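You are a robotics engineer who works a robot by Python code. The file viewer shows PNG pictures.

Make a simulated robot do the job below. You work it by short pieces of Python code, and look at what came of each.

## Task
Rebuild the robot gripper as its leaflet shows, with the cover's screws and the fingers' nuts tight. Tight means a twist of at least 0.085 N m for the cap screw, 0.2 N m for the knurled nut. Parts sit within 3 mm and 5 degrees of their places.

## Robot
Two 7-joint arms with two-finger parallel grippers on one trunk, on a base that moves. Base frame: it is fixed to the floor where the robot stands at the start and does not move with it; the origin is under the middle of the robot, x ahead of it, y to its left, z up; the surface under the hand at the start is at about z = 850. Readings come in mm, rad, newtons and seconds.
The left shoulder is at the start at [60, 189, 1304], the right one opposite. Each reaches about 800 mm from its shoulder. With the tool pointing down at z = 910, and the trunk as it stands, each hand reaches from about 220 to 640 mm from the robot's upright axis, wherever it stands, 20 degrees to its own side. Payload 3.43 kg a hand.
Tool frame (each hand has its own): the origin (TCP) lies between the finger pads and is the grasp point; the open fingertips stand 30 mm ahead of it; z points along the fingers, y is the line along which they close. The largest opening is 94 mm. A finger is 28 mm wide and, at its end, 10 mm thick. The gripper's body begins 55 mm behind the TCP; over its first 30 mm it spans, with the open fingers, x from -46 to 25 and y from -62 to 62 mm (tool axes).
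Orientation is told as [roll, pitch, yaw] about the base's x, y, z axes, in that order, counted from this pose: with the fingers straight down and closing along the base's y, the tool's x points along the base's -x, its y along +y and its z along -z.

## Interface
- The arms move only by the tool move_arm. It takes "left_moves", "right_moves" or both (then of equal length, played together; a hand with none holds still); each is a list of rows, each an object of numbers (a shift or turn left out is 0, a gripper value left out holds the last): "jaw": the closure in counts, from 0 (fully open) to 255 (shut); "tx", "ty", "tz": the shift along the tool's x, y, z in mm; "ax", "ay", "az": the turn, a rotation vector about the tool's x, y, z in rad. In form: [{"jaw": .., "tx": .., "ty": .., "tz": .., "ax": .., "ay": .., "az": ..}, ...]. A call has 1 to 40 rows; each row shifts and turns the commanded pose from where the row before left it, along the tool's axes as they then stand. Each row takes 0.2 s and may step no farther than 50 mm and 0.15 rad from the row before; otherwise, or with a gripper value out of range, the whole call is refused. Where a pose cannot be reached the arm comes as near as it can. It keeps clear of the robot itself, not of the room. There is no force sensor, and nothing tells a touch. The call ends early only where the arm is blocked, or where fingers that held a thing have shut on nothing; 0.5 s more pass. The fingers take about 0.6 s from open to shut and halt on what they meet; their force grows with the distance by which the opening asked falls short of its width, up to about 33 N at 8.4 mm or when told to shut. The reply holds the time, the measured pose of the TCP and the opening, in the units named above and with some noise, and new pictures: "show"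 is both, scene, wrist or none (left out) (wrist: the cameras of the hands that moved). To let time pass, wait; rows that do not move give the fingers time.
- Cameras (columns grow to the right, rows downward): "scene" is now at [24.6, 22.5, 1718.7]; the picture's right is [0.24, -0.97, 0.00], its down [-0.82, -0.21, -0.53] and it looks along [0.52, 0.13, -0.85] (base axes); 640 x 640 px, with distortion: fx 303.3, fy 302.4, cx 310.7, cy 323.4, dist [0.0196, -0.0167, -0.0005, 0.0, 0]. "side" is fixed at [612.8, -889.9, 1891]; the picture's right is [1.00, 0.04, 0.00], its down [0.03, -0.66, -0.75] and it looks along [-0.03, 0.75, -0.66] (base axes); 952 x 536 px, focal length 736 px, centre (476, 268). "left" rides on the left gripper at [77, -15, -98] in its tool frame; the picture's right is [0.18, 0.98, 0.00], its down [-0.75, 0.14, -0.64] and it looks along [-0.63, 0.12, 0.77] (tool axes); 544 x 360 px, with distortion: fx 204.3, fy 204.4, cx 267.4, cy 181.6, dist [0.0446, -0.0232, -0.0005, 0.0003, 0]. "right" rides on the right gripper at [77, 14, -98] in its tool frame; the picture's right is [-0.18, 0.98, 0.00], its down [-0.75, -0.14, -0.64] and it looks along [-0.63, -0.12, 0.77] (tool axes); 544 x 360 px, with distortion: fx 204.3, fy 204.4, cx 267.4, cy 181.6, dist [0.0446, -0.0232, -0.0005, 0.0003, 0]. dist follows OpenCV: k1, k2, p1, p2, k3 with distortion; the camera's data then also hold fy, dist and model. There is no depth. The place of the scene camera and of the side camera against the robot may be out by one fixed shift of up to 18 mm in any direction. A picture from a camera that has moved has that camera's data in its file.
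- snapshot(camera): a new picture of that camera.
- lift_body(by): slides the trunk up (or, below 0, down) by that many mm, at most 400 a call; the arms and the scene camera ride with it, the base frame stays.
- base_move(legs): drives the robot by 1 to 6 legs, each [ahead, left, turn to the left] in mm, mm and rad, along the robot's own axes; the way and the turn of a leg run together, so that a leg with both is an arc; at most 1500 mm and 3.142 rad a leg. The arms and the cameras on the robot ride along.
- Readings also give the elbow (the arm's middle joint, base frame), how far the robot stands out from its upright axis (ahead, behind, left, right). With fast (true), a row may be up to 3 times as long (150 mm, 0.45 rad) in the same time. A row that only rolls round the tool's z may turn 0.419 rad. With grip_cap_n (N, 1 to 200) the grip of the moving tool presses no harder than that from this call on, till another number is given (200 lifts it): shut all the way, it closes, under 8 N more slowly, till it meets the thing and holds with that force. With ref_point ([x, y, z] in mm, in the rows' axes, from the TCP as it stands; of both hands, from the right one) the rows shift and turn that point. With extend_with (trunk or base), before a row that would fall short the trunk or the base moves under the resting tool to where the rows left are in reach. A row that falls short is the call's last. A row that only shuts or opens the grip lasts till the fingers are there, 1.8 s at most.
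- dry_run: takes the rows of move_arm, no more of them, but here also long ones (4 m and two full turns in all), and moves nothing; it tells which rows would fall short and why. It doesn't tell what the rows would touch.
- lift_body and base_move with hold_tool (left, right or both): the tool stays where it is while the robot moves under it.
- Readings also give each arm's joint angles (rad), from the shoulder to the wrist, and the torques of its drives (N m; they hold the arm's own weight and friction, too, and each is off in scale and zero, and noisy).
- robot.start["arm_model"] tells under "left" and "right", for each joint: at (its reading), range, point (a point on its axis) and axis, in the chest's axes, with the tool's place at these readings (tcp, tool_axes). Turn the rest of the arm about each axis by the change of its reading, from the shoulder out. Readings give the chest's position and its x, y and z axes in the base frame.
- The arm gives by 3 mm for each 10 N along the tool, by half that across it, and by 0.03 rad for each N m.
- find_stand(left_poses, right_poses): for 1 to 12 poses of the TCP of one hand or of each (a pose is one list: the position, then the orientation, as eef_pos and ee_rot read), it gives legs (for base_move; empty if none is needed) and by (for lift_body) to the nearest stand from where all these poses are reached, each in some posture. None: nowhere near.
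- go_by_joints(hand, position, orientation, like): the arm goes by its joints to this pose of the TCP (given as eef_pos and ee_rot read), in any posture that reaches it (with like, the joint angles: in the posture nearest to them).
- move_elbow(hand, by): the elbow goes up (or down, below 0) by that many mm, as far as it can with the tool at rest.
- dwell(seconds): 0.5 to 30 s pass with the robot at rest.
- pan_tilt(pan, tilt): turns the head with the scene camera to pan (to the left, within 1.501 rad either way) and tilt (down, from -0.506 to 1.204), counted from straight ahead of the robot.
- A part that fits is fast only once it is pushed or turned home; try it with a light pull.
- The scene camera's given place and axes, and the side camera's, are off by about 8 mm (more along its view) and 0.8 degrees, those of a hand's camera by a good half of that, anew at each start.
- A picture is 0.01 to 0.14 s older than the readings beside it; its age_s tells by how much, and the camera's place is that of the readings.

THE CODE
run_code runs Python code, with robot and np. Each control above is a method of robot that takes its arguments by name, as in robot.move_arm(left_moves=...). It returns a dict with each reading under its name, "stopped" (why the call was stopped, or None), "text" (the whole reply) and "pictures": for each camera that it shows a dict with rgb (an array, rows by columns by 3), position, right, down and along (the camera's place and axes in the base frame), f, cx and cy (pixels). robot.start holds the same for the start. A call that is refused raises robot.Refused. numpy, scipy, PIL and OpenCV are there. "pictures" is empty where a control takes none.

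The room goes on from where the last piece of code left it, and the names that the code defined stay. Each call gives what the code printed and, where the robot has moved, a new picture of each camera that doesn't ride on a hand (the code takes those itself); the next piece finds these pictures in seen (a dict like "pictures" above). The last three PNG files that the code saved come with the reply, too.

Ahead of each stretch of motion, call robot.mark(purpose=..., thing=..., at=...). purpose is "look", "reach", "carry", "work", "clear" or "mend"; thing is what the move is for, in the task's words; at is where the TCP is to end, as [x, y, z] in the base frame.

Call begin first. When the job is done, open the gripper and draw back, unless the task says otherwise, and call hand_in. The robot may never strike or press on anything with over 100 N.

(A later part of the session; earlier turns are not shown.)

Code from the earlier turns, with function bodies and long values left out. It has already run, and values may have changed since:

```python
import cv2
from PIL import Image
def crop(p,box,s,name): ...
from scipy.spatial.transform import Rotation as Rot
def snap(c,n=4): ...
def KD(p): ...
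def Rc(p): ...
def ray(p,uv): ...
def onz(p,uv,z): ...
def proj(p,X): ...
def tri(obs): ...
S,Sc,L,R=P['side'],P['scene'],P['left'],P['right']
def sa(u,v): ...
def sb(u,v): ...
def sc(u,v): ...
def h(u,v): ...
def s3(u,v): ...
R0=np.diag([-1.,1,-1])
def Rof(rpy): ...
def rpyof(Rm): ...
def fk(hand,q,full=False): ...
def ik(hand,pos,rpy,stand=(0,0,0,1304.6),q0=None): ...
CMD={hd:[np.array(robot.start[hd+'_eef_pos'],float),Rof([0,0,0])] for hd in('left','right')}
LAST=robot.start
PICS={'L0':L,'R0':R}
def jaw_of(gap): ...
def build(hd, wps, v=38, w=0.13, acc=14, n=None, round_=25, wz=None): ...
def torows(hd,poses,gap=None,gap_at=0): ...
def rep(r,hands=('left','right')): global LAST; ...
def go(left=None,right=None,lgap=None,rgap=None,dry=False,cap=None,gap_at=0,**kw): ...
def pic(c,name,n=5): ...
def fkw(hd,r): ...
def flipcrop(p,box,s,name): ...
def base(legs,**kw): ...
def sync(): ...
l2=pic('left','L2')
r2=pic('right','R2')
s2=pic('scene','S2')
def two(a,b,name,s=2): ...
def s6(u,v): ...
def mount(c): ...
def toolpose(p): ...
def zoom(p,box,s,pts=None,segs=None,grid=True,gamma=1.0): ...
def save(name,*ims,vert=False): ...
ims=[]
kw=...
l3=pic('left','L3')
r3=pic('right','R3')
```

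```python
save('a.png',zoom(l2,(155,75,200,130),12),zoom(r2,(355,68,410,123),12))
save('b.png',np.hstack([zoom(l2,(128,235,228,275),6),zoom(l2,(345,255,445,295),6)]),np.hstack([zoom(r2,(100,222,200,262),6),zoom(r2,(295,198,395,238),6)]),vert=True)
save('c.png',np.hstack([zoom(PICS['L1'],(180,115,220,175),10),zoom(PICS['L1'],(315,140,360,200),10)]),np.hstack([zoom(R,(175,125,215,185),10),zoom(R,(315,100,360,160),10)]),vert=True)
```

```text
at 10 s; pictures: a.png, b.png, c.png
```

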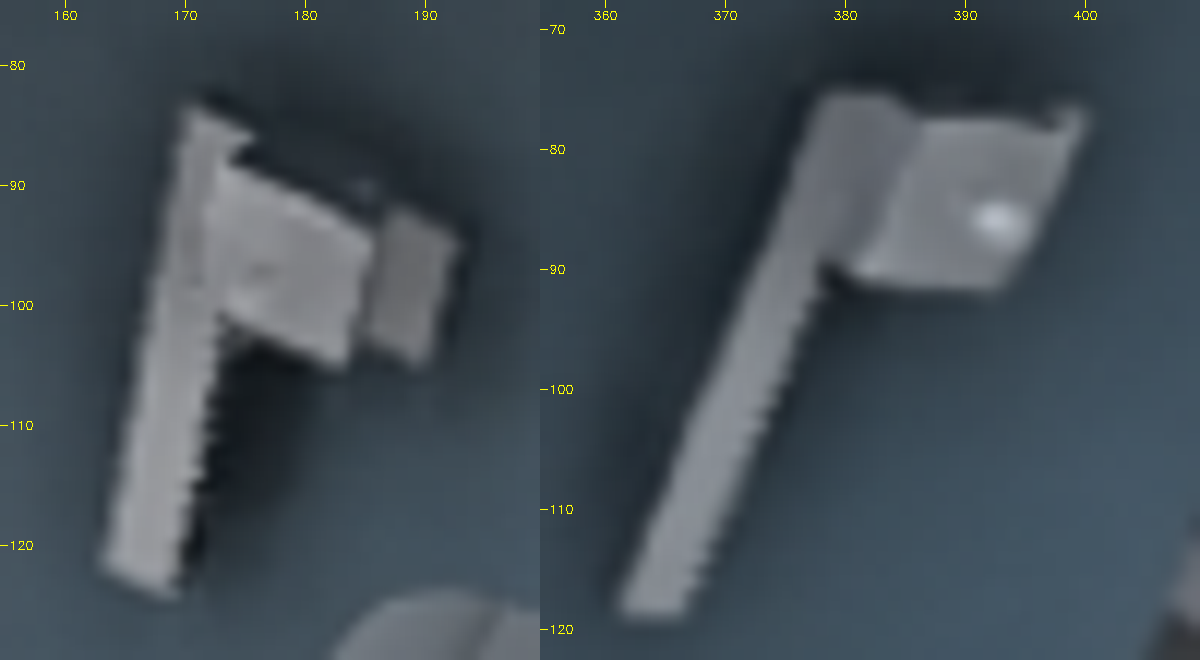

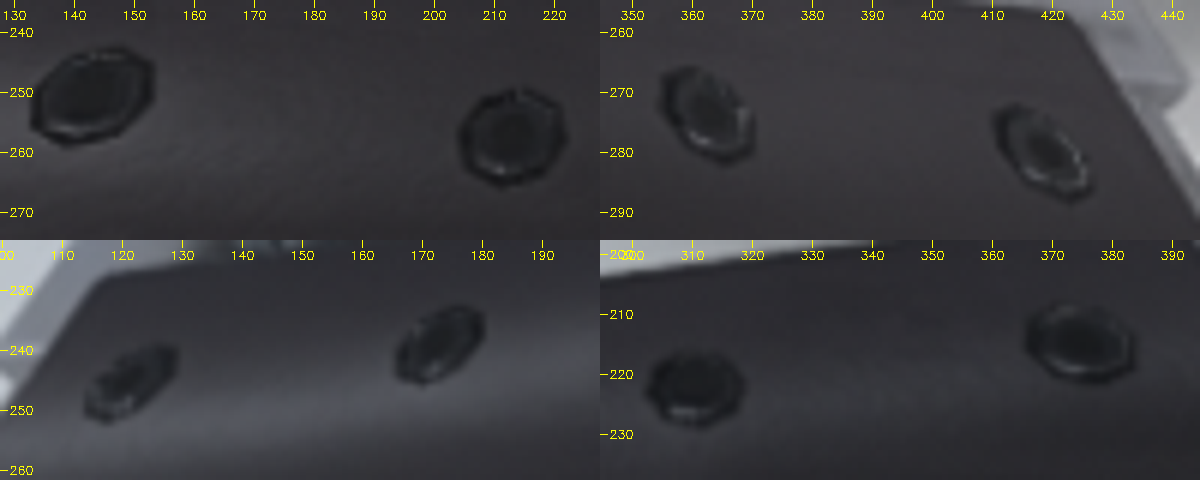

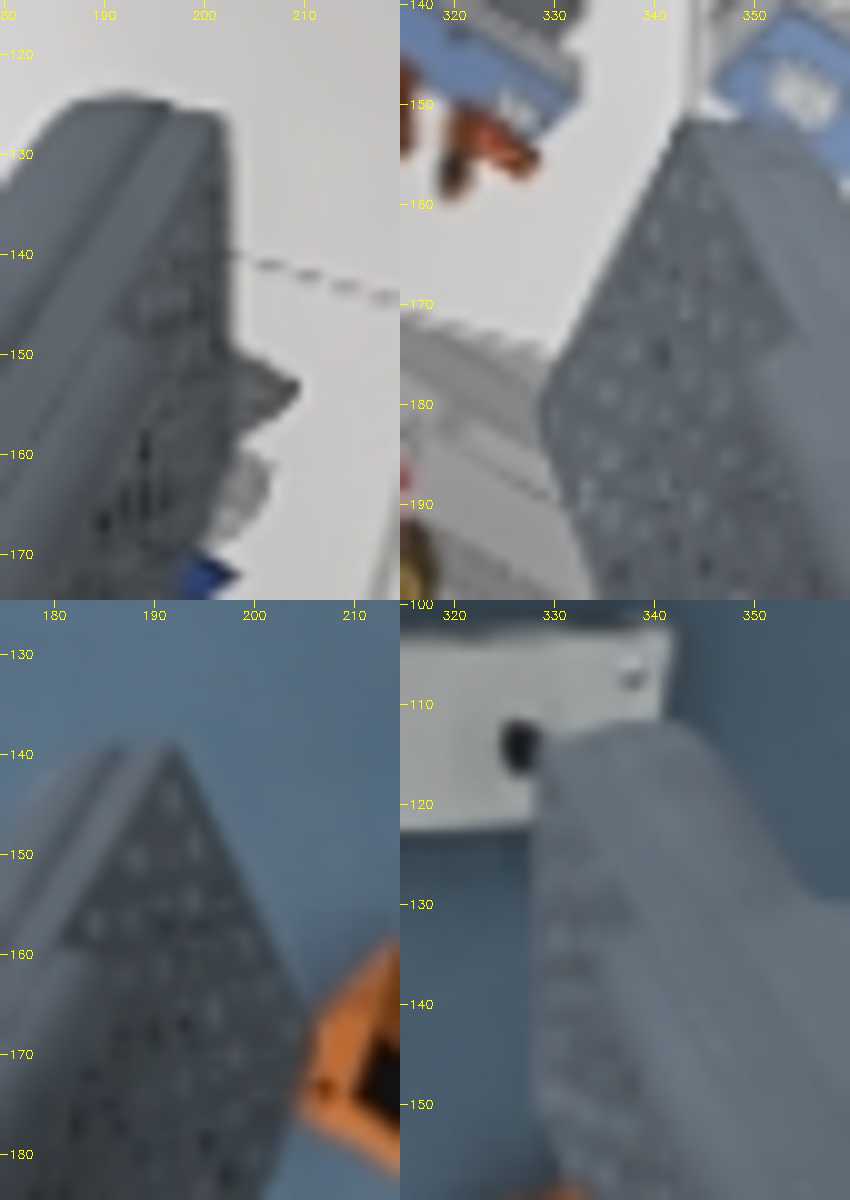

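```python
PAR={};PRI={};OBS={}
def par(n,v,s,force=False):
    if n in PAR and not force: return
    v=np.atleast_1d(np.array(v,float)); PAR[n]=v.copy(); PRI[n]=(v.copy(),np.broadcast_to(np.array(s,float),v.shape).copy())
def rv(a): return cv2.Rodrigues(np.array(a,float))[0]
for c in CMD: par('m_'+c,np.zeros(6),[3,3,3,.006,.006,.006])
MT={c:mount(c) for c in CMD}
def prep(k):
    p=PICS[k]
    if 'tp' not in p:
        t,Rt=toolpose(p); rd=p.get('read',robot.start); c=p['cam']
        p['tp']=((t+np.array(rd[c+'_eef_pos']))/2, Rot.from_matrix([Rt,Rof(rd[c+'_ee_rot'])]).mean().as_matrix())
    par('d_'+k,np.zeros(6),[.7,.7,.7,.0013,.0013,.0013])
def tool(k,Q=None):
    Q=PAR if Q is None else Q; t,Rt=PICS[k]['tp']; d=Q['d_'+k]; return t+d[:3],rv(d[3:])@Rt
def mnt(c,Q=None):
    Q=PAR if Q is None else Q; m=Q['m_'+c]; return MT[c][0]+m[:3],rv(m[3:])@MT[c][1]
def pj(k,X,Q=None,frame='w'):
    p=PICS[k]; X=np.array(X,float).reshape(-1,3)
    if frame=='w': t,Rt=tool(k,Q); X=(X-t)@Rt
    t,M=mnt(p['cam'],Q); X=(X-t)@M
    x,y=X[:,0]/X[:,2],X[:,1]/X[:,2]; k1,k2,p1,p2,_=p['dist']; r=x*x+y*y; g=1+k1*r+k2*r*r
    return np.c_[p['f']*(x*g+2*p1*x*y+p2*(r+2*x*x))+p['cx']+PXO,p['fy']*(y*g+p1*(r+2*y*y)+2*p2*x*y)+p['cy']+PXO]
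PXO=0.
def cam(k):
    prep(k); p=dict(PICS[k]); t,Rt=tool(k); a,M=mnt(p['cam']); M=Rt@M
    p.update(position=t+Rt@a,right=M[:,0],down=M[:,1],along=M[:,2]); return p
class Rec(dict):
    def __getitem__(s,k): s.used.add(k); return dict.__getitem__(s,k)
def ores(o,Q):
    e=pj(o['pic'],o['fn'](Q),Q,o['frame'])-o['uv']
    return ((e*o['n']).sum(1) if o.get('n') is not None else e.ravel())
def obs(name,k,fn,uv,sig=.5,frame='w',n=None):
    prep(k); o=dict(pic=k,fn=fn,uv=np.array(uv,float).reshape(-1,2),sig=sig,frame=frame,n=n)
    q=Rec(PAR); q.used=set(); ores(o,q); o['deps']=q.used; OBS[name+'@'+k]=o
def pt(name,views,sig=.5,z=None):
    for k in views: prep(k)
    X=tri([(cam(k),uv) for k,uv in views.items()])[0]
    par(name,X,50)
    for k,uv in views.items(): obs(name,k,lambda Q,name=name:Q[name],uv,sig)
SD={}
def solve(free=None,iters=6,show=False):
    os_=[o for o in OBS.values() if free is None or o['deps']&set(free)]
    names=sorted(set().union(*[o['deps'] for o in os_])) if free is None else list(free)
    off={};n=0
    for k in names: off[k]=n;n+=len(PAR[k])
    for it in range(iters):
        H=np.zeros((n,n));g=np.zeros(n)
        for k in names:
            i=np.arange(off[k],off[k]+len(PAR[k])); H[i,i]+=1/PRI[k][1]**2; g[i]+=(PAR[k]-PRI[k][0])/PRI[k][1]**2
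        for o in os_:
            r0=ores(o,PAR); J=[];idx=[]
            for k in o['deps']:
                if k not in off: continue
                for j in range(len(PAR[k])):
                    PAR[k][j]+=1e-5; J.append((ores(o,PAR)-r0)/1e-5); PAR[k][j]-=1e-5; idx.append(off[k]+j)
            J=np.array(J).T; c=(0.35 if o.get('n') is not None else 2*o['sig'])*(5 if it==0 else 1)
            w=1/(1+(r0/c)**2)/o['sig']**2 if (it>0 or o.get('n') is not None) else np.ones(len(r0))/o['sig']**2
            H[np.ix_(idx,idx)]+=J.T@(J*w[:,None]); g[idx]+=J.T@(w*r0)
        dx=-np.linalg.solve(H,g)
        for k in names: PAR[k]+=dx[off[k]:off[k]+len(PAR[k])]
    sd=np.sqrt(np.diag(np.linalg.inv(H)))
    for k in names: SD[k]=sd[off[k]:off[k]+len(PAR[k])]
    if show: print({k:round(float(np.sqrt(np.mean(ores(o,PAR)**2))),2) for k,o in OBS.items() if free is None or o['deps']&set(free)})
def show(*ks):
    for k in ks: print(k,np.array2string(PAR[k],precision=4 if np.abs(PAR[k]).min()<.1 else 3),'sd',np.array2string(SD.get(k,np.zeros(1)),precision=3))
par('tip',[13.5,30,0],[1,.3,.3]); par('bscr',[24,-48,38,20],8)
def tips(gap,sel): return lambda Q:np.array([[sx*Q['tip'][0],sy*(gap/2+Q['tip'][2]),Q['tip'][1]] for sx,sy in sel])
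A4=[(1,-1),(-1,-1),(1,1),(-1,1)]
obs('tips','L1',tips(93.9,A4),[(202.3,125.9),(203.2,160),(342.6,151),(328.2,180.6)],frame='t')
obs('tips','R0',tips(94,A4),[(192.3,138.3),(207,168.5),(328.1,113.4),(328,149.8)],frame='t')
obs('tips','L3',tips(46.4,[(1,-1),(1,1)]),[(239.5,132.5),(309.8,145.3)],frame='t')
obs('tips','R3',tips(44.5,A4[:3]),[(225.3,132.7),(236.3,163.5),(291.3,120.3)],frame='t')
bs=lambda Q:np.array([[Q['bscr'][0],y,Q['bscr'][1]] for y in(-Q['bscr'][2],-Q['bscr'][3],Q['bscr'][3],Q['bscr'][2])])
obs('bs','L2',bs,[(143,250.6),(213.1,257.4),(362.6,273.9),(418.5,280.1)],frame='t')
obs('bs','R2',bs,[(121.5,245.4),(172.9,239),(310.5,222.4),(374.9,214.8)],frame='t')
pt('pinion0',dict(L2=h(123,101),R2=h(564,169),R3=(264.1,127),R0=h(862,342)))
pt('r2a',dict(L2=(162.9,121.9),R2=(361.1,118.8),L3=(328.7,26.3)))
pt('r2b',dict(L2=(170.2,82.9),R2=(377.8,75.4),L3=(294.2,140.7)))
pt('r2c',dict(L2=(193,94.3),R2=(400.6,76.5),L3=(248,133.2)))
pt('r2d',dict(L2=(183.5,105.5),R2=(393.3,91.8),L3=(262.7,116.1)))
pt('r2e',dict(L2=(190.2,105.4),L3=(252,107.2)))
pt('r2f',dict(L2=(173,87.8),R2=(386.2,77.5),L3=(284.8,147.3)))
pt('hFar',dict(L0=h(158,233),R0=h(651,89)))
pt('hpin',dict(L0=h(151,197),R0=h(654,41)),sig=1)
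def c14(o,u,v): return (o[0]+(u+.5)/14-.5,o[1]+(v+.5)/14-.5)
pt('lf1',dict(L1=c14((205,50),273,305),R0=c14((440,12),290,318),L0=(360-(866+.5)/6-.5,255-(634+.5)/6-.5)))
pt('lf2',dict(L1=c14((205,50),813,496),R0=c14((440,12),879,300),L0=(360-(659+.5)/6-.5,255-(579+.5)/6-.5)))
solve(show=True)
show('m_left','m_right','tip','bscr','pinion0','r2a','r2b','r2c','r2d','r2e','r2f','hFar','d_L3','d_R3')
```

```text
{'tips@L1': 0.35, 'tips@R0': 0.33, 'tips@L3': 0.22, 'tips@R3': 0.36, 'bs@L2': 0.06, 'bs@R2': 0.09, 'pinion0@L2': 0.13, 'pinion0@R2': 0.15, 'pinion0@R3': 0.26, 'pinion0@R0': 0.49, 'r2a@L2': 0.46, 'r2a@R2': 0.12, 'r2a@L3': 0.14, 'r2b@L2': 0.15, 'r2b@R2': 0.3, 'r2b@L3': 0.12, 'r2c@L2': 0.22, 'r2c@R2': 0.25, 'r2c@L3': 0.04, 'r2d@L2': 0.21, 'r2d@R2': 0.22, 'r2d@L3': 0.18, 'r2e@L2': 0.13, 'r2e@L3': 0.06, 'r2f@L2': 0.17, 'r2f@R2': 0.28, 'r2f@L3': 0.13, 'hFar@L0': 0.03, 'hFar@R0': 0.03, 'hpin@L0': 0.09, 'hpin@R0': 0.09, 'lf1@L1': 0.05, 'lf1@R0': 0.06, 'lf1@L0': 0.02, 'lf2@L1': 0.06, 'lf2@R0': 0.2, 'lf2@L0': 0.21}
m_left [-0.0081 -1.999   4.3255  0.0088  0.0036 -0.0018] sd [0.552 0.316 0.657 0.002 0.003 0.002]
m_right [-3.8181  3.5711 -4.274  -0.0008 -0.003   0.0023] sd [0.54  0.337 0.71  0.002 0.003 0.002]
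tip [13.574 30.024  0.676] sd [0.143 0.297 0.196]
bscr [ 23.971 -64.051  39.348  21.58 ] sd [0.602 0.602 0.482 0.275]
pinion0 [809.652 393.47  861.918] sd [0.78  0.674 1.576]
r2a [910.729 554.007 863.705] sd [0.693 0.696 1.948]
r2b [828.333 576.232 862.148] sd [0.738 0.617 1.495]
r2c [839.625 618.342 862.923] sd [0.729 0.634 1.549]
r2d [860.109 602.658 877.324] sd [0.697 0.607 1.533]
r2e [862.96  611.507 863.81 ] sd [0.769 0.648 1.906]
r2f [830.775 585.878 876.97 ] sd [0.725 0.602 1.396]
hFar [464.994 115.53  912.461] sd [0.969 0.896 1.932]
d_L3 [ 0.4283 -0.221  -0.0305 -0.0001 -0.0001 -0.    ] sd [0.658 0.536 0.67  0.001 0.001 0.001]
d_R3 [-0.3286  0.6984 -0.2221  0.0001  0.0001  0.    ] sd [0.631 0.569 0.684 0.001 0.001 0.001]
at 10 s; pictures: none, as the robot has not moved
```

```python
from scipy.ndimage import map_coordinates, spline_filter
def place(ps,X):
    Rm=rv([0,0,ps[3]])
    if len(ps)>4: Rm=rv([ps[4],ps[5],0])@Rm
    return np.array(X,float)@Rm.T+ps[:3]
def placeT(ps,X): return place(ps,X)@R0   # pose given in upright hand axes (as for yaw 0), result in tool frame
def samp(p,uv):
    if 'spl' not in p: p['spl']=[spline_filter(p['rgb'][...,c].astype(float),3) for c in range(3)]
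    return np.stack([map_coordinates(s,[uv[...,1],uv[...,0]],order=3,prefilter=False,mode='nearest') for s in p['spl']],-1)
def seg(a,b,n=10,m=.08):
    a,b=np.array(a,float),np.array(b,float); t=np.linspace(m,1-m,n)[:,None]; X=a+(b-a)*t
    return np.stack([X,X+(b-a)/np.linalg.norm(b-a)*.05],1)
def arc(c,r,a0=0,a1=2*np.pi,n=16):
    t=a0+(np.arange(n)+.5)/n*(a1-a0); f=lambda t:np.array(c,float)+r*np.c_[np.cos(t),np.sin(t),0*t]
    return np.stack([f(t),f(t+.01)],1)
def hidden(k,Xt,boxes):
    o=mnt(PICS[k]['cam'])[0]; d=Xt-o; out=np.zeros(len(Xt),bool)
    for lo,hi in boxes:
        a=(np.array(lo)-o)/d;b=(np.array(hi)-o)/d; t0=np.minimum(a,b).max(1);t1=np.maximum(a,b).min(1)
        out|=(t0<t1)&(t0<1)&(t1>0)
    return out
def gboxes(k):
    p=PICS[k]; g=p.get('read',robot.start)[p['cam']+'_finger_gap']/2+.5
    B=[([-48,-50,-200],[26.5,50,-53])]
    for s in(-1,1):
        for y0,y1,zz,xx in[(g-.7,g+11,31,15),(g-.7,g+15,11,15.5),(g-.7,g+18,-15,16)]:
            B.append(([-xx,min(s*y0,s*y1),-100],[xx,max(s*y0,s*y1),zz]))
    return B+p.get('boxes',[])
EDG={}
def edges(name,k,model,frame='w',w=2.,thr=4,sig=.4):
    prep(k); EDG[name+'@'+k]=(name,k,model,frame,thr,sig)
    E=model(PAR); a=pj(k,E[:,0],frame=frame); b=pj(k,E[:,1],frame=frame)
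    t=b-a; t/=np.linalg.norm(t,axis=1,keepdims=True); n=np.c_[-t[:,1],t[:,0]]
    Xt=E[:,0] if frame=='t' else (E[:,0]-tool(k)[0])@tool(k)[1]
    ok=~hidden(k,Xt,gboxes(k)[:7] if frame=='t' else gboxes(k))&(a>3).all(1)&(a<[540,356]).all(1)
    s=np.arange(-w-.5,w+.51,.1)
    I=np.mean([samp(PICS[k],a[:,None]+s[None,:,None]*n[:,None]+dt*t[:,None]) for dt in(-.7,0,.7)],0)
    D=I[:,10:]-I[:,:-10]; lum=D@[.299,.587,.114]; G=np.sqrt(lum**2+.15*((D-lum[...,None])**2).sum(-1)); s=s[5:-5]
    pk=np.zeros_like(G);pk[:,1:-1]=np.where((G[:,1:-1]>=G[:,2:])&(G[:,1:-1]>=G[:,:-2]),G[:,1:-1],0)
    j=(pk*np.exp(-.5*(s/(1.2*w))**2)).argmax(1); ok&=pk[np.arange(len(j)),j]>thr
    idx=np.where(ok)[0]
    if len(idx)==0: OBS.pop(name+'@'+k,None); return
    obs(name,k,lambda Q:model(Q)[idx,0],(a+s[j][:,None]*n)[idx],sig,frame,n[idx])
def refit(keys,free,ws=(3,1.5,1.2),show=True):
    for w in ws:
        for key in keys:
            name,k,model,frame,thr,sig=EDG[key]; edges(name,k,model,frame,w,thr,sig)
        solve(free,iters=4)
    if show: print({k:(len(OBS[k]['uv']),round(float(np.median(np.abs(ores(OBS[k],PAR)))),2)) for k in keys if k in OBS})
def view(k,box,s,extra=None,gamma=1.,only=None):
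    segs=[];pts=[]
    for key,(name,kk,model,frame,_,_) in EDG.items():
        if kk!=k or (only and name not in only): continue
        E=model(PAR); d=E[:,1]-E[:,0]; d/=np.linalg.norm(d,axis=1,keepdims=True)
        segs+=list(np.stack([pj(k,E[:,0]-.5*d,frame=frame),pj(k,E[:,0]+.5*d,frame=frame)],1))
        if key in OBS: pts+=list(OBS[key]['uv'])
    segs=[g for g in segs if np.abs(g).max()<2000]
    return zoom(PICS[k],box,s,pts=pts,segs=segs+(extra or []),gamma=gamma)
par('rk',[12,21.8,73.3,12.5,12,27],[1,1,2,1,1,1.5])
def rackE(Q,post=True):
    cl,W,Lb,h1,pw,h2=Q['rk']
    E=[seg([-cl,-W,h1],[Lb,-W,h1],30,.03),seg([Lb,-W,h1],[Lb,-W+8,h1],5,.15),seg([-cl,W,h1],[cl,W,h1],8),seg([cl,W,h1],[cl,pw,h1],4,.2),seg([-cl,W,h1],[-cl,pw+2,h1],3,.2),seg([-cl,-W,h1],[-cl,-pw-4,h1],3,.25)]
    if post: E+=[seg([cl,-pw,h2],[cl,pw,h2],8),seg([-cl,-pw,h2],[-cl,-4,h2],3,.15),seg([-cl,pw,h2],[-cl,4,h2],3,.15),seg([cl,pw,h2],[-cl,pw,h2],8),seg([cl,-pw,h2],[-cl,-pw,h2],8)]
    return np.concatenate(E)
par('rack2w',[845.5,594.3,850,-.264],[5,5,1,.1])
for k in('L3','L2','R2'): edges('rack2',k,lambda Q:place(Q['rack2w'],rackE(Q)),sig=.4 if k=='L3' else 1.)
refit(['rack2@L3','rack2@L2','rack2@R2'],None,ws=(1.5,1.))
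show('m_left','m_right','rk','rack2w','pinion0')
for k in('L3','R3'): print(k,tool(k)[0],rpyof(tool(k)[1]))
def ortho(k,ps,xr,yr,z,s=8,frame='w'):
    # top view of plane z in an object's frame: image right = +x, up = +y
    x,y=np.meshgrid(np.arange(xr[0],xr[1],1/s)+.5/s,np.arange(yr[1],yr[0],-1/s)-.5/s)
    X=(place if frame=='w' else placeT)(ps,np.stack([x,y,x*0+z],-1))
    im=np.clip(samp(PICS[k],pj(k,X,frame=frame).reshape(x.shape+(2,))),0,255).astype(np.uint8).copy()
    st=10 if s<15 else 5
    for u in range(int(np.ceil(xr[0]/st))*st,int(xr[1]),st):
        a=int((u-xr[0])*s); cv2.line(im,(a,0),(a,7),(255,255,0),1); cv2.putText(im,str(u),(a-10,19),0,.4,(255,255,0),1)
    for v in range(int(np.ceil(yr[0]/st))*st,int(yr[1]),st):
        a=int((yr[1]-v)*s); cv2.line(im,(0,a),(7,a),(255,255,0),1); cv2.putText(im,str(v),(9,a+4),0,.4,(255,255,0),1)
    return im
save('a.png',view('L3',(235,10,340,160),7))
save('b.png',ortho('L3',PAR['rack2w'],(-20,80),(-28,28),PAR['rk'][3],12))
```

```text
{'rack2@L3': (83, 0.11), 'rack2@L2': (83, 0.12), 'rack2@R2': (78, 0.11)}
m_left [-0.0854 -2.069   4.3221  0.0084  0.0042 -0.0022] sd [0.528 0.299 0.631 0.001 0.002 0.002]
m_right [-3.8947  3.6289 -4.2895 -0.0006 -0.0025  0.0025] sd [0.514 0.321 0.683 0.002 0.002 0.002]
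rk [11.948 21.644 73.798 12.588 11.918 27.   ] sd [0.101 0.143 0.418 0.748 0.109 0.745]
rack2w [845.453 594.208 850.088  -0.272] sd [0.569 0.488 0.818 0.003]
pinion0 [809.746 393.439 861.458] sd [0.756 0.66  1.411]
L3 [844.224 597.    940.922] [ 0.001 -0.     2.869]
R3 [808.754 392.121 921.839] [-0.004  0.003  0.002]
at 10 s; pictures: a.png, b.png
```

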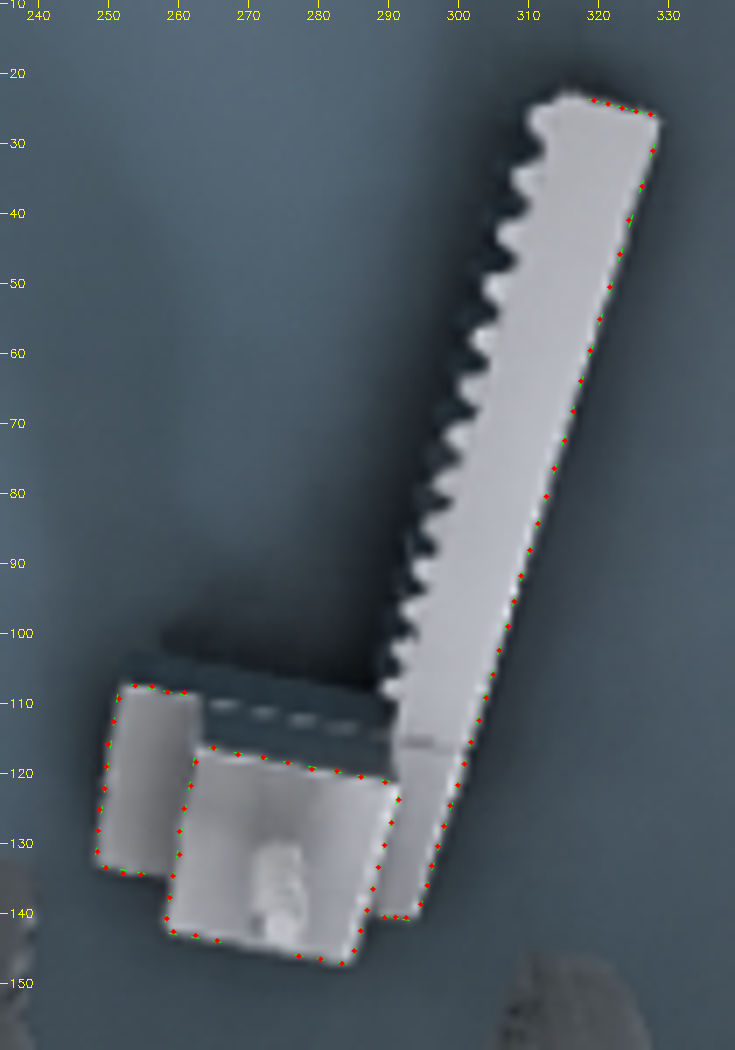

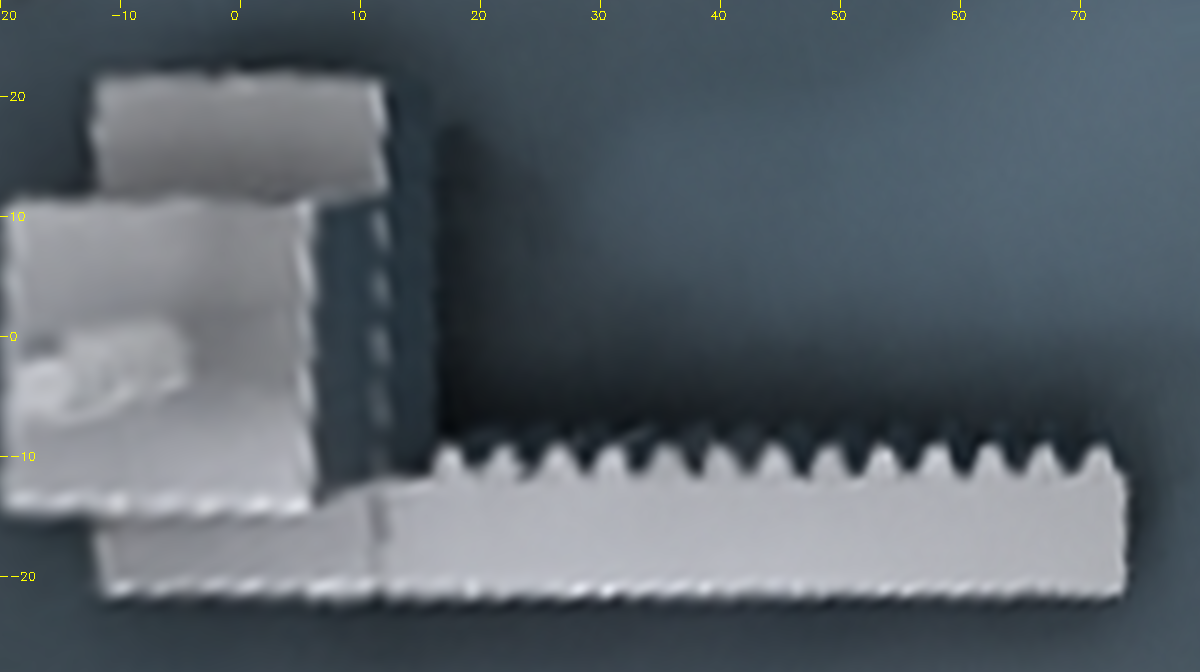

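```python
def aim(k,pos,rpy):
    t,Rt=tool(k); c,Rm=PICS[k]['cmd']
    return (np.array(pos,float)+c-t, Rm@Rt.T@(Rof(rpy) if np.ndim(rpy)==1 else rpy))
def grip(left=None,right=None,cap=None):
    a={k+'_moves':[dict(jaw=jaw_of(g))] for k,g in dict(left=left,right=right).items() if g is not None}
    hs=[k[:-6] for k in a]
    if cap: a['grip_cap_n']=cap
    return rep(robot.move_arm(**a),hs)
robot.mark(purpose='reach',thing='pinion and rack',at=[809.7,393.4,882.5])
go(left=[aim('L3',[845.45,594.2,896],[0,0,np.pi-.272])],right=[aim('R3',[809.75,393.4,882.7],[0,0,0])],acc=8)
l4=pic('left','L4');r4=pic('right','R4')
edges('rack2','L4',lambda Q:place(Q['rack2w'],rackE(Q)))
refit(['rack2@L4'],['d_L4'])
show('d_L4');print(tool('L4')[0]); prep('R4');print(tool('R4')[0])
save('a.png',view('L4',(205,0,360,200),5),zoom(r4,(210,110,310,200),8,pts=pj('R4',PAR['pinion0'])))
```

```text
t12.5 left [845.4, 594.5, 895.3] [0.001, -0.002, 2.87] gap 46.4 cmd [847.2 596.2 895.1] [-0.001  0.     2.87 ] q [0.106, 1.349, 0.23, 0.942, -0.002, 0.616, 2.763] tq [-0.1, -17.99, -8.54, -2.77, 0.08, 0.07, -0.1]
t12.5 right [808.2, 394.7, 885.9] [0.004, 0.001, 0.001] gap 44.5 cmd [811.  396.3 882.9] [ 0.004 -0.003 -0.002] q [-0.464, 1.456, 0.182, 0.81, 0.007, 0.691, 0.461] tq [-1.0, -18.32, -9.01, -3.12, -0.05, 0.06, -0.22]
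{'rack2@L4': (83, 0.11)}
d_L4 [-0.5892 -0.14    0.2243 -0.      0.0001  0.0002] sd [0.085 0.065 0.146 0.001 0.001 0.001]
[844.821 593.878 895.624]
[808.463 394.403 886.26 ]
at 12 s; pictures: scene, side, a.png
```

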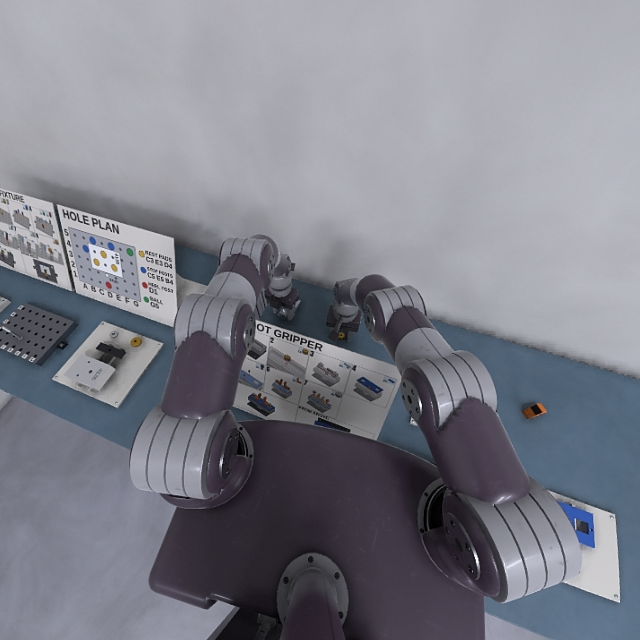

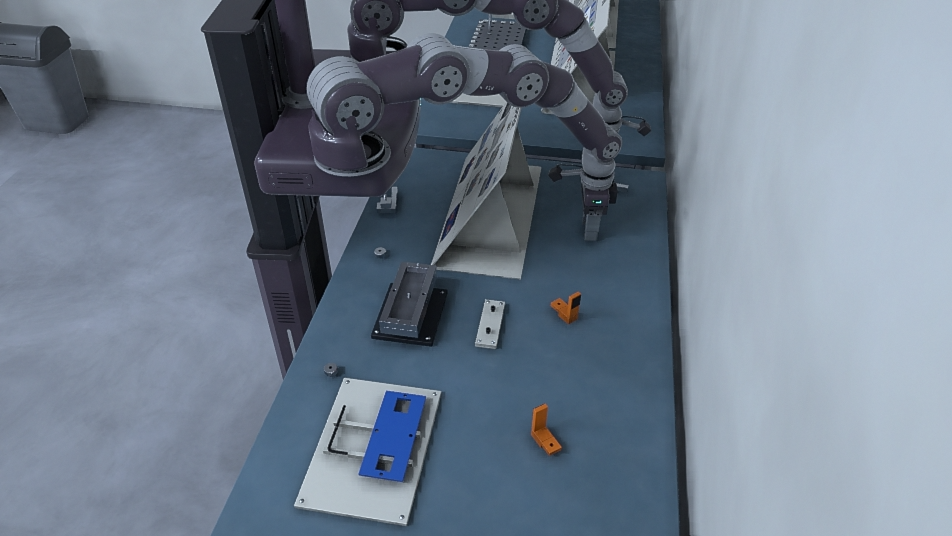

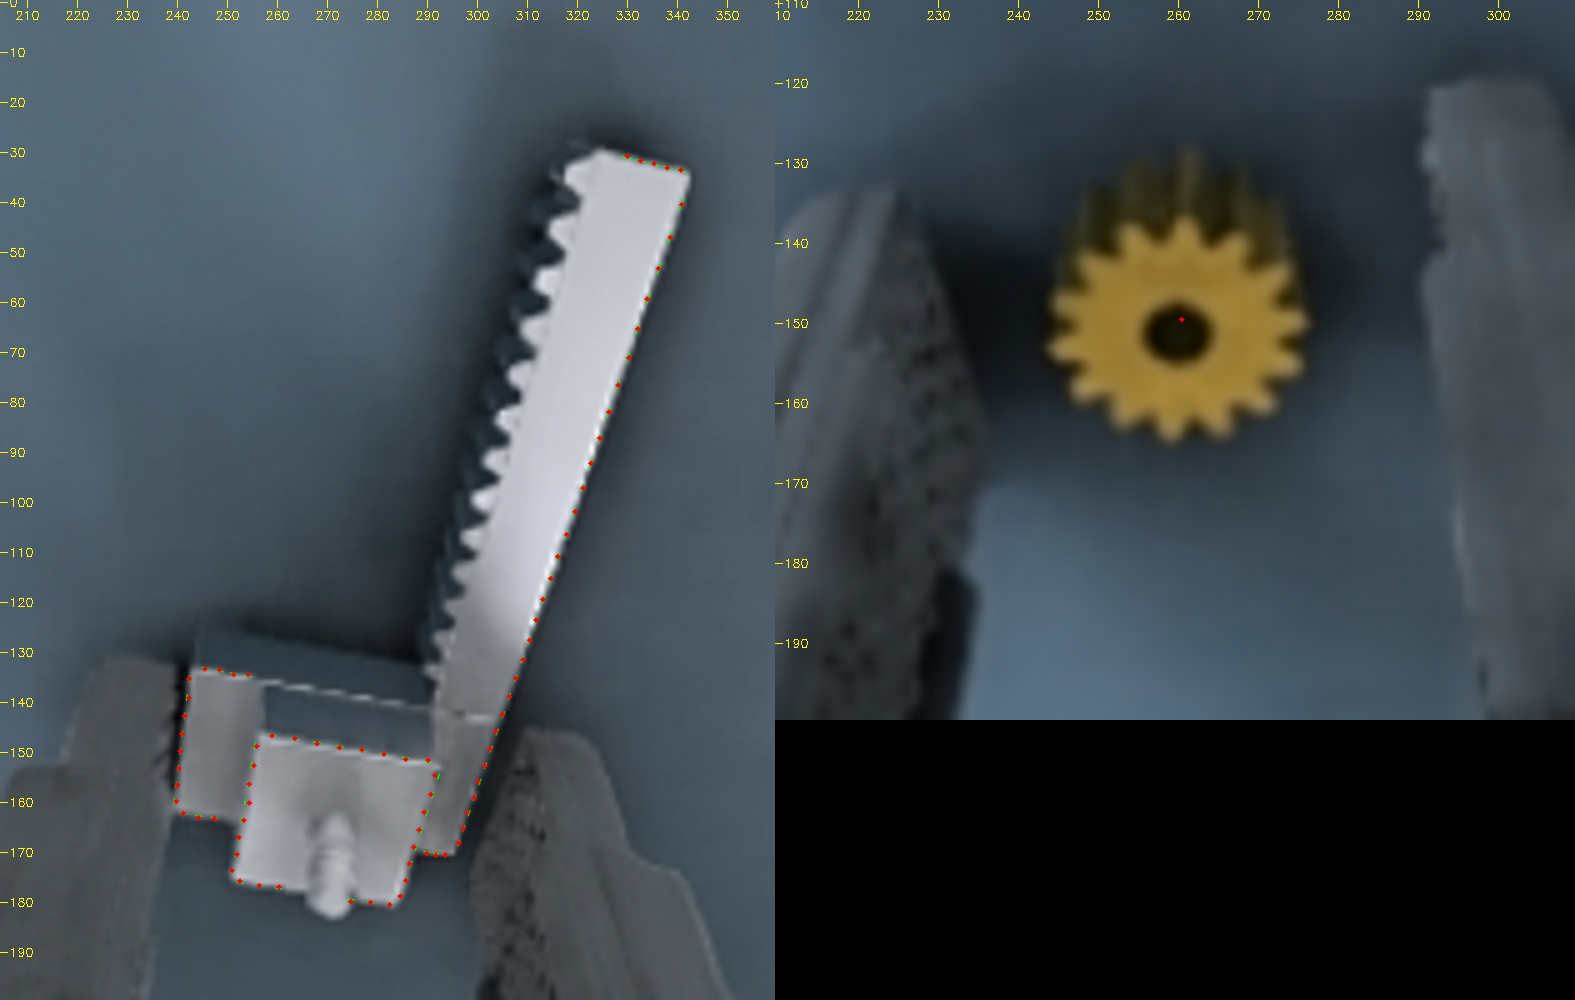

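```python
from scipy.ndimage import binary_fill_holes,label
def plane(k,c,z,r,s=10,frame='w',yaw=0):
    x,y=np.meshgrid(np.arange(-r,r,1/s)+.5/s,np.arange(-r,r,1/s)+.5/s)
    X=(place if frame=='w' else placeT)(np.array([c[0],c[1],z,yaw]),np.stack([x,y,0*x],-1))
    return x,y,samp(PICS[k],pj(k,X,frame=frame).reshape(x.shape+(2,)))
def gear(k,c,z,frame='w'):
    x,y,I=plane(k,c,z,15,frame=frame); g=I[...,0]; rr=np.hypot(x,y)
    top=np.median(g[(rr>5)&(rr<7)]); m=g>(top+45)/2
    lab,_=label(m); m=lab==np.bincount(lab[(rr>5)&(rr<7)]).argmax(); f=binary_fill_holes(m); ho=f&~m
    cx,cy=x[f].mean(),y[f].mean(); ph=np.angle(np.exp(15j*np.arctan2(y[f]-cy,x[f]-cx)).sum())/15
    return np.array([c[0]+cx,c[1]+cy]),np.array([c[0]+x[ho].mean(),c[1]+y[ho].mean()]),round(np.sqrt(f.sum()/np.pi)/10,3),round(np.sqrt(ho.sum()/np.pi)/10,3),round(ph,3)
for z in(860,862,864):
    for k in('R3','R4'): print(z,k,gear(k,[809.7,393.4],z))
for k in ('R2','R3','R4','L2','L3','L4'):
    p=PICS[k];rd=p['read'];c=p['cam']; print(k,'cmd',p['cmd'][0],'fk',fk(c,rd[c+'_joint angles'])[0]-p['cmd'][0],'eef',rd[c+'_eef_pos']-p['cmd'][0],'cam',toolpose(p)[0]-p['cmd'][0],rd['chest position'],rd['chest axes'][2])
```

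```text
860 R3 (array([810.775, 392.838]), array([810.707, 392.902]), np.float64(10.405), np.float64(3.241), np.float64(-0.051))
860 R4 (array([812.13 , 392.627]), array([812.053, 392.531]), np.float64(10.607), np.float64(3.259), np.float64(-0.003))
862 R3 (array([809.862, 393.054]), array([809.795, 393.122]), np.float64(10.267), np.float64(3.205), np.float64(-0.048))
862 R4 (array([810.933, 392.924]), array([810.858, 392.833]), np.float64(10.432), np.float64(3.217), np.float64(-0.001))
864 R3 (array([808.949, 393.268]), array([808.887, 393.336]), np.float64(10.139), np.float64(3.169), np.float64(-0.055))
864 R4 (array([809.74 , 393.222]), array([809.67 , 393.133]), np.float64(10.254), np.float64(3.173), np.float64(-0.003))
R2 cmd [ 765.   370.  1194.2] fk [ -291.502  -355.444 -1301.249] eef [0. 0. 0.] cam [-0.028 -0.667  1.709] [289.6, 353.9, 1303.6] [0.0027, 0.0021, 1.0]
R3 cmd [810. 395. 922.] fk [ -292.947  -356.015 -1301.578] eef [-1.  -4.3  0.1] cam [-0.714 -2.871  0.079] [289.7, 351.3, 1303.5] [0.0028, 0.001, 1.0]
R4 cmd [810.996 396.279 882.861] fk [ -293.335  -355.509 -1299.484] eef [-2.796 -1.579  3.039] cam [-2.27  -2.173  3.758] [289.6, 351.3, 1303.6] [0.0026, 0.0009, 1.0]
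L2 cmd [ 765.1  760.2 1191. ] fk [ -291.423  -355.853 -1300.431] eef [0. 0. 0.] cam [ 0.905 -0.652 -0.604] [289.6, 353.9, 1303.6] [0.0027, 0.0021, 1.0]
L3 cmd [846. 599. 940.] fk [ -292.984  -355.566 -1300.14 ] eef [-2.7 -0.7  1.1] cam [-1.767 -2.783  0.788] [289.7, 351.3, 1303.5] [0.0028, 0.001, 1.0]
L4 cmd [847.226 596.2   895.078] fk [ -291.532  -355.442 -1299.444] eef [-1.826 -1.7    0.222] cam [-1.807 -2.663  0.423] [289.6, 351.3, 1303.6] [0.0026, 0.0009, 1.0]
at 12 s; pictures: none, as the robot has not moved
```

```python
def rel(hd,d=(0,0,0),dyaw=0,drot=None):
    return (CMD[hd][0]+np.array(d,float), rv([0,0,dyaw] if drot is None else drot)@CMD[hd][1])
go(left=[rel('left')],right=[rel('right',[1.5,-1.3,-2])],lgap=0,rgap=0,cap=25,n=5)
l5=pic('left','L5');r5=pic('right','R5')
edges('rack2','L5',lambda Q:place(Q['rack2w'],rackE(Q))); OBS.pop('rack2@L5'); prep('R5')
save('a.png',view('L5',(205,0,360,200),5),zoom(r5,(210,110,310,200),8,pts=pj('R5',PAR['pinion0'])))
```

```text
t14.8 left [844.2, 595.3, 895.1] [0.003, -0.004, 2.867] gap 23.7 cmd [847.2 596.2 895.1] [-0.001  0.     2.87 ] q [0.108, 1.356, 0.227, 0.935, 0.003, 0.627, 2.754] tq [0.1, -19.16, -9.15, -3.03, 0.14, 0.04, -0.08]
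t14.8 right [811.7, 393.9, 885.2] [0.002, -0.005, 0.003] gap 19.2 cmd [812.5 395.  880.9] [ 0.004 -0.003 -0.002] q [-0.459, 1.463, 0.178, 0.803, 0.003, 0.693, 0.456] tq [0.16, -15.29, -6.96, -2.63, -0.3, 0.14, -0.18]
at 15 s; pictures: scene, side, a.png
```

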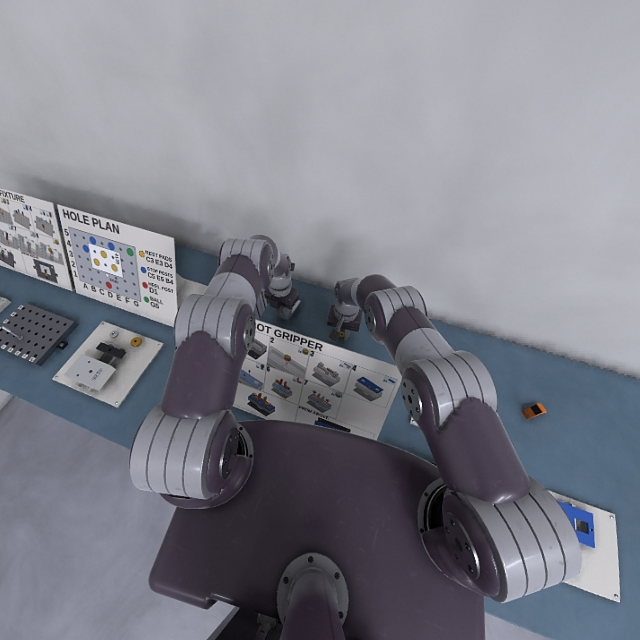

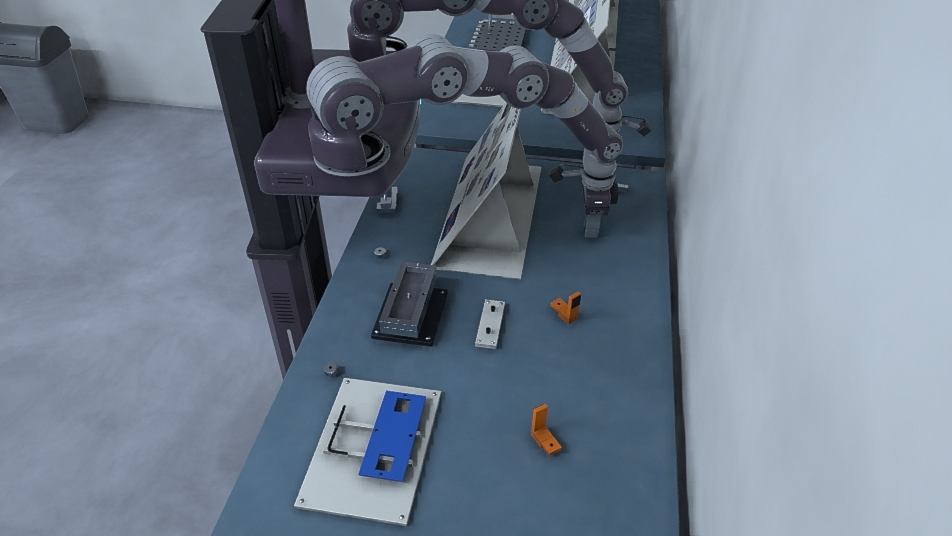

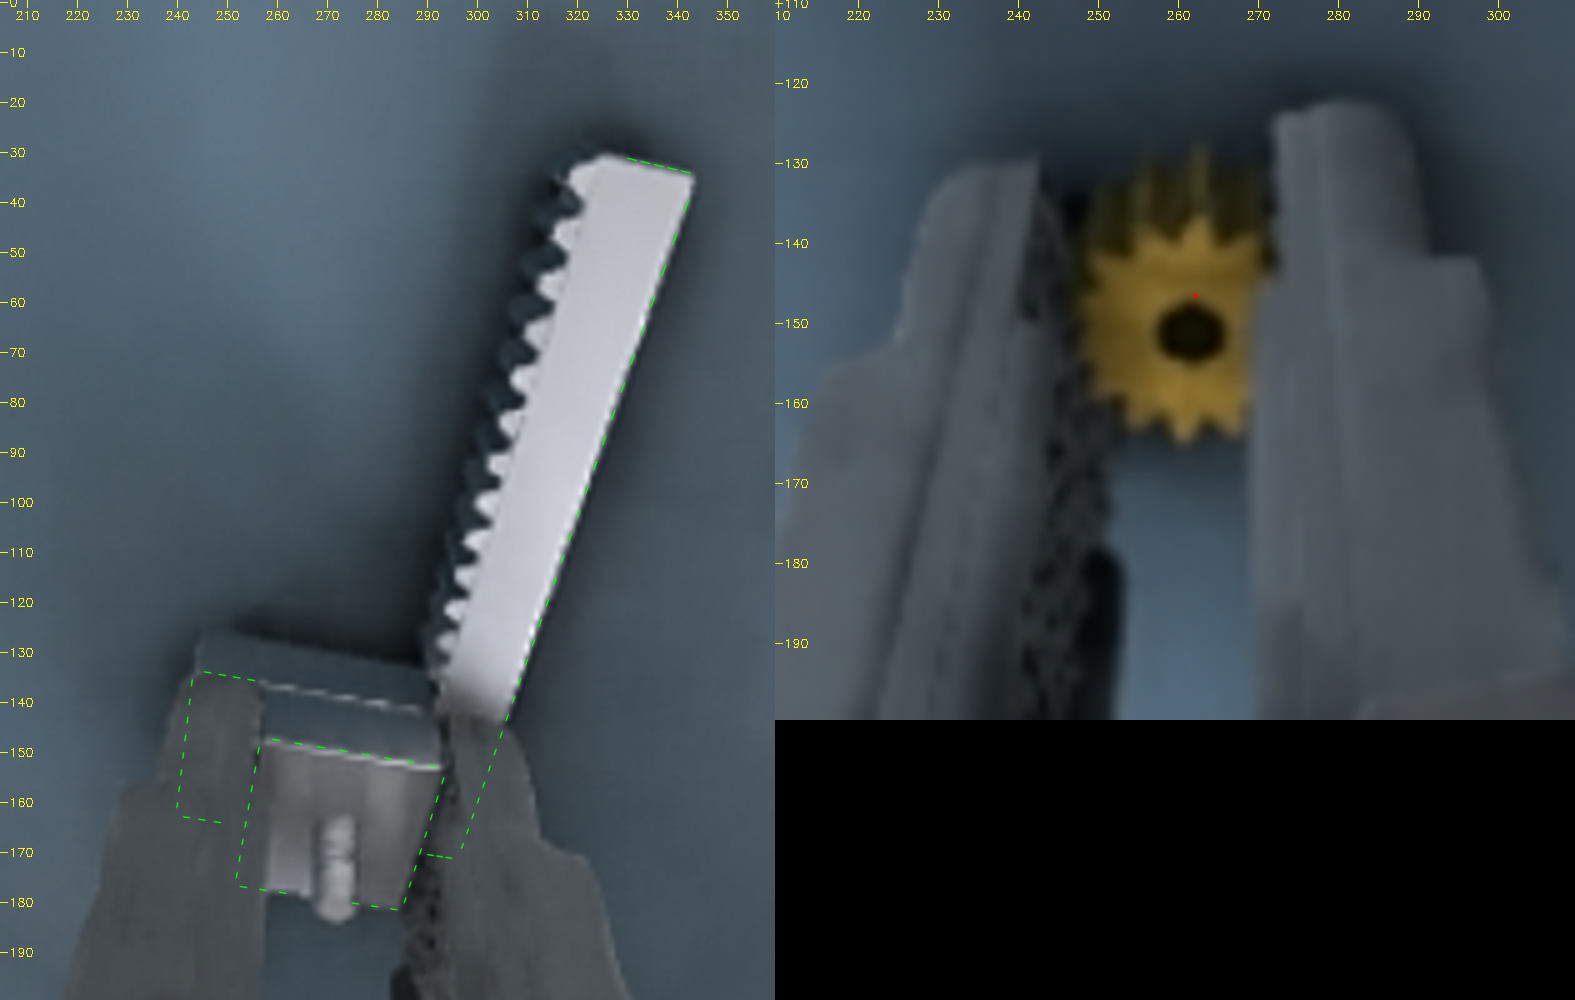

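```python
kw=dict(left=[rel('left',[0,0,50]),([795,605,1195],[0,0,2.5])],right=[rel('right',[0,0,50]),([750,380,1185],[0,0,-.12])])
go(dry=True,**kw)
robot.mark(purpose='carry',thing='pinion and rack',at=[437,120,935])
go(**kw)
l6=pic('left','L6');r6=pic('right','R6')
save('a.png',zoom(l6,(205,0,360,200),4),zoom(r6,(210,110,310,200),8))
```

```text
11 every row is in reach
t17.5 left [794.7, 602.8, 1195.6] [0.002, -0.002, 2.502] gap 23.7 cmd [ 795.  605. 1195.] [0.  0.  2.5] q [0.136, 0.518, 0.222, 1.468, -0.002, 0.934, 2.365] tq [-0.1, -14.62, -9.61, -4.53, 0.06, 0.04, -0.02]
t17.5 right [748.8, 375.4, 1183.8] [-0.002, 0.001, -0.119] gap 19.2 cmd [ 750.  380. 1185.] [ 0.    0.   -0.12] q [-0.492, 0.532, 0.248, 1.45, -0.002, 0.911, 0.611] tq [-1.55, -13.89, -9.46, -4.12, -0.09, 0.0, -0.14]
at 17 s; pictures: scene, side, a.png
```

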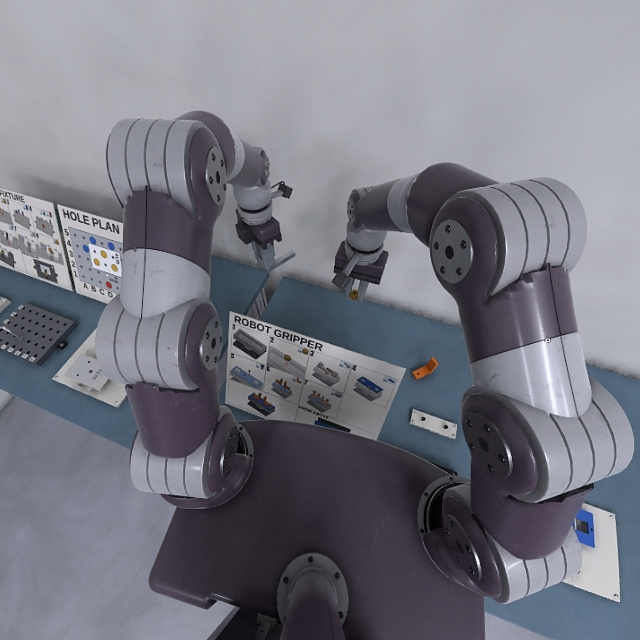

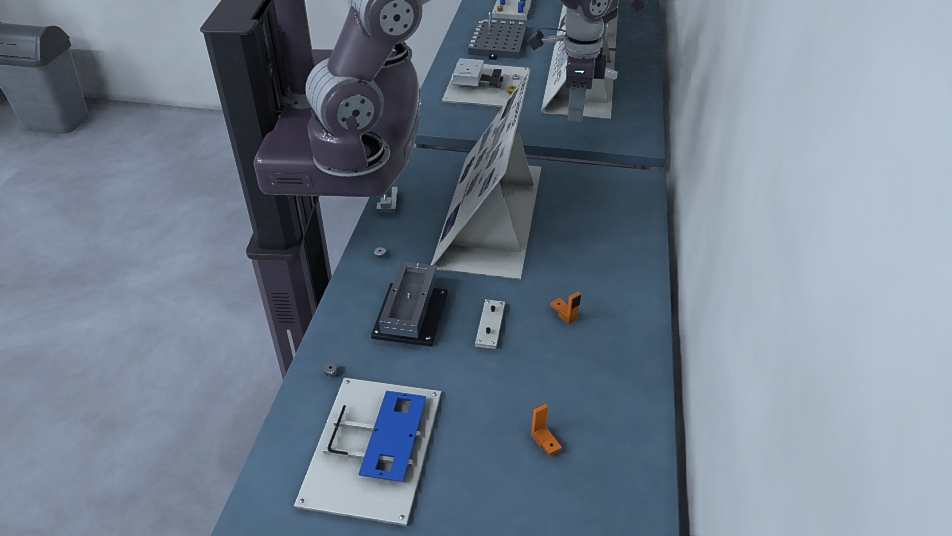

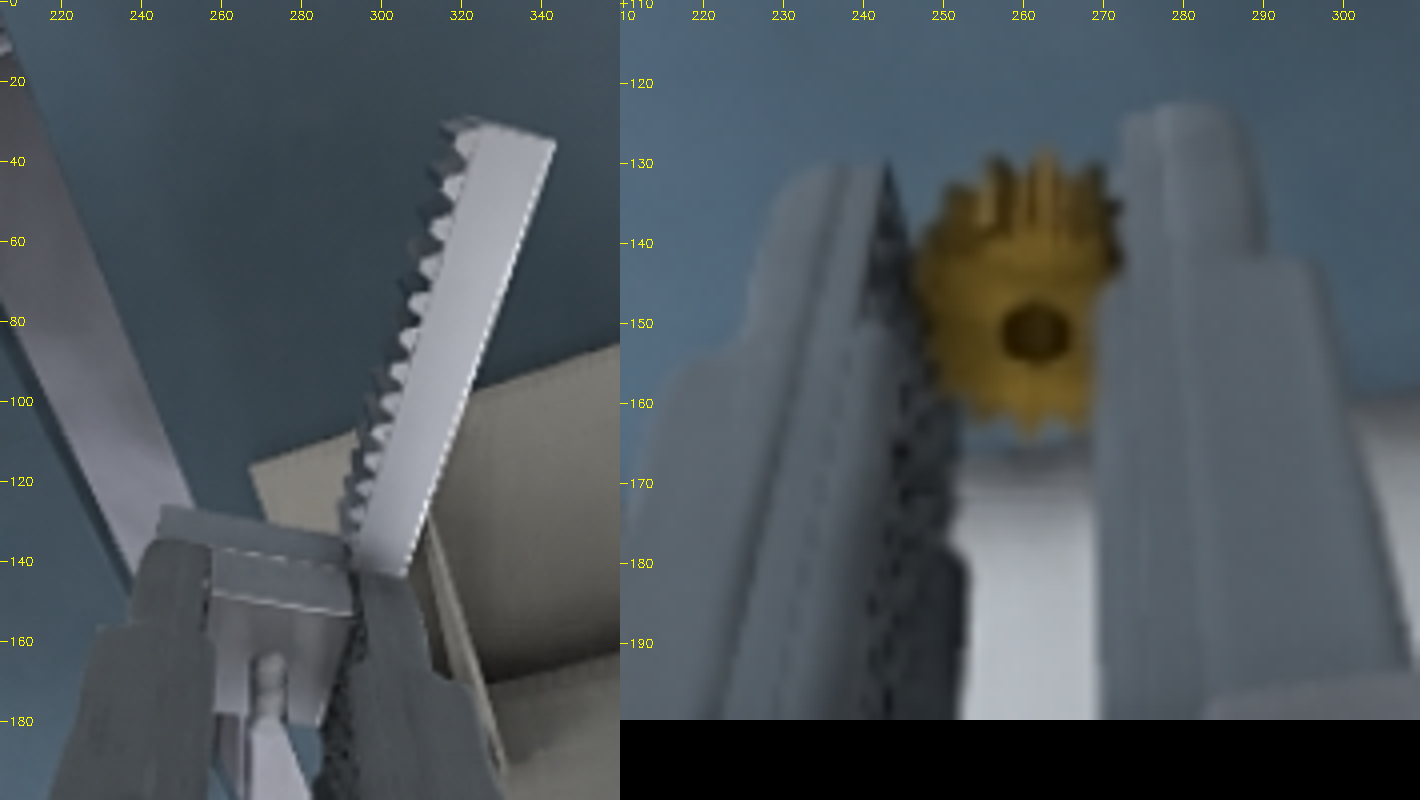

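```python
robot.mark(purpose='carry',thing='pinion',at=[437,119,935])
r=base([[-195,-280,0]]); sync()
l7=pic('left','L7');r7=pic('right','R7')
go(right=[([437,119,1000],[0,0,-.125])])
r8=pic('right','R8');l8=pic('left','L8')
two(l7,r7,'a.png')
save('b.png',zoom(r8,(130,40,400,180),5))
```

```text
base [84.7   66.9   -0.002] [93.4, 68.5, 1303.7] [[1.0, 0.0014, -0.0015], [-0.0014, 1.0, -0.0001], [0.0015, 0.0001, 1.0]]
t20.2 left [597.2, 319.0, 1196.4] [0.0, -0.002, 2.502] gap 23.7 cmd [ 597.3  317.3 1195. ] [0.    0.    2.496] q [0.136, 0.517, 0.222, 1.47, -0.002, 0.932, 2.365] tq [0.18, -14.45, -9.61, -4.4, 0.05, 0.1, -0.02]
t20.2 right [550.5, 94.2, 1184.3] [0.0, -0.001, -0.119] gap 19.2 cmd [ 551.4   92.4 1185. ] [ 0.     0.    -0.124] q [-0.492, 0.531, 0.248, 1.452, -0.002, 0.909, 0.613] tq [-0.94, -13.86, -9.41, -4.42, -0.03, -0.03, -0.17]
t22.2 right [439.0, 120.1, 999.9] [-0.002, -0.001, -0.119] gap 19.2 cmd [ 437.  119. 1000.] [ 0.     0.    -0.125] q [-0.698, 0.658, 0.55, 1.627, -0.007, 0.304, 0.824] tq [-0.7, -13.67, -7.51, -1.81, -0.08, -0.11, -0.13]
at 22 s; pictures: scene, side, a.png, b.png
```

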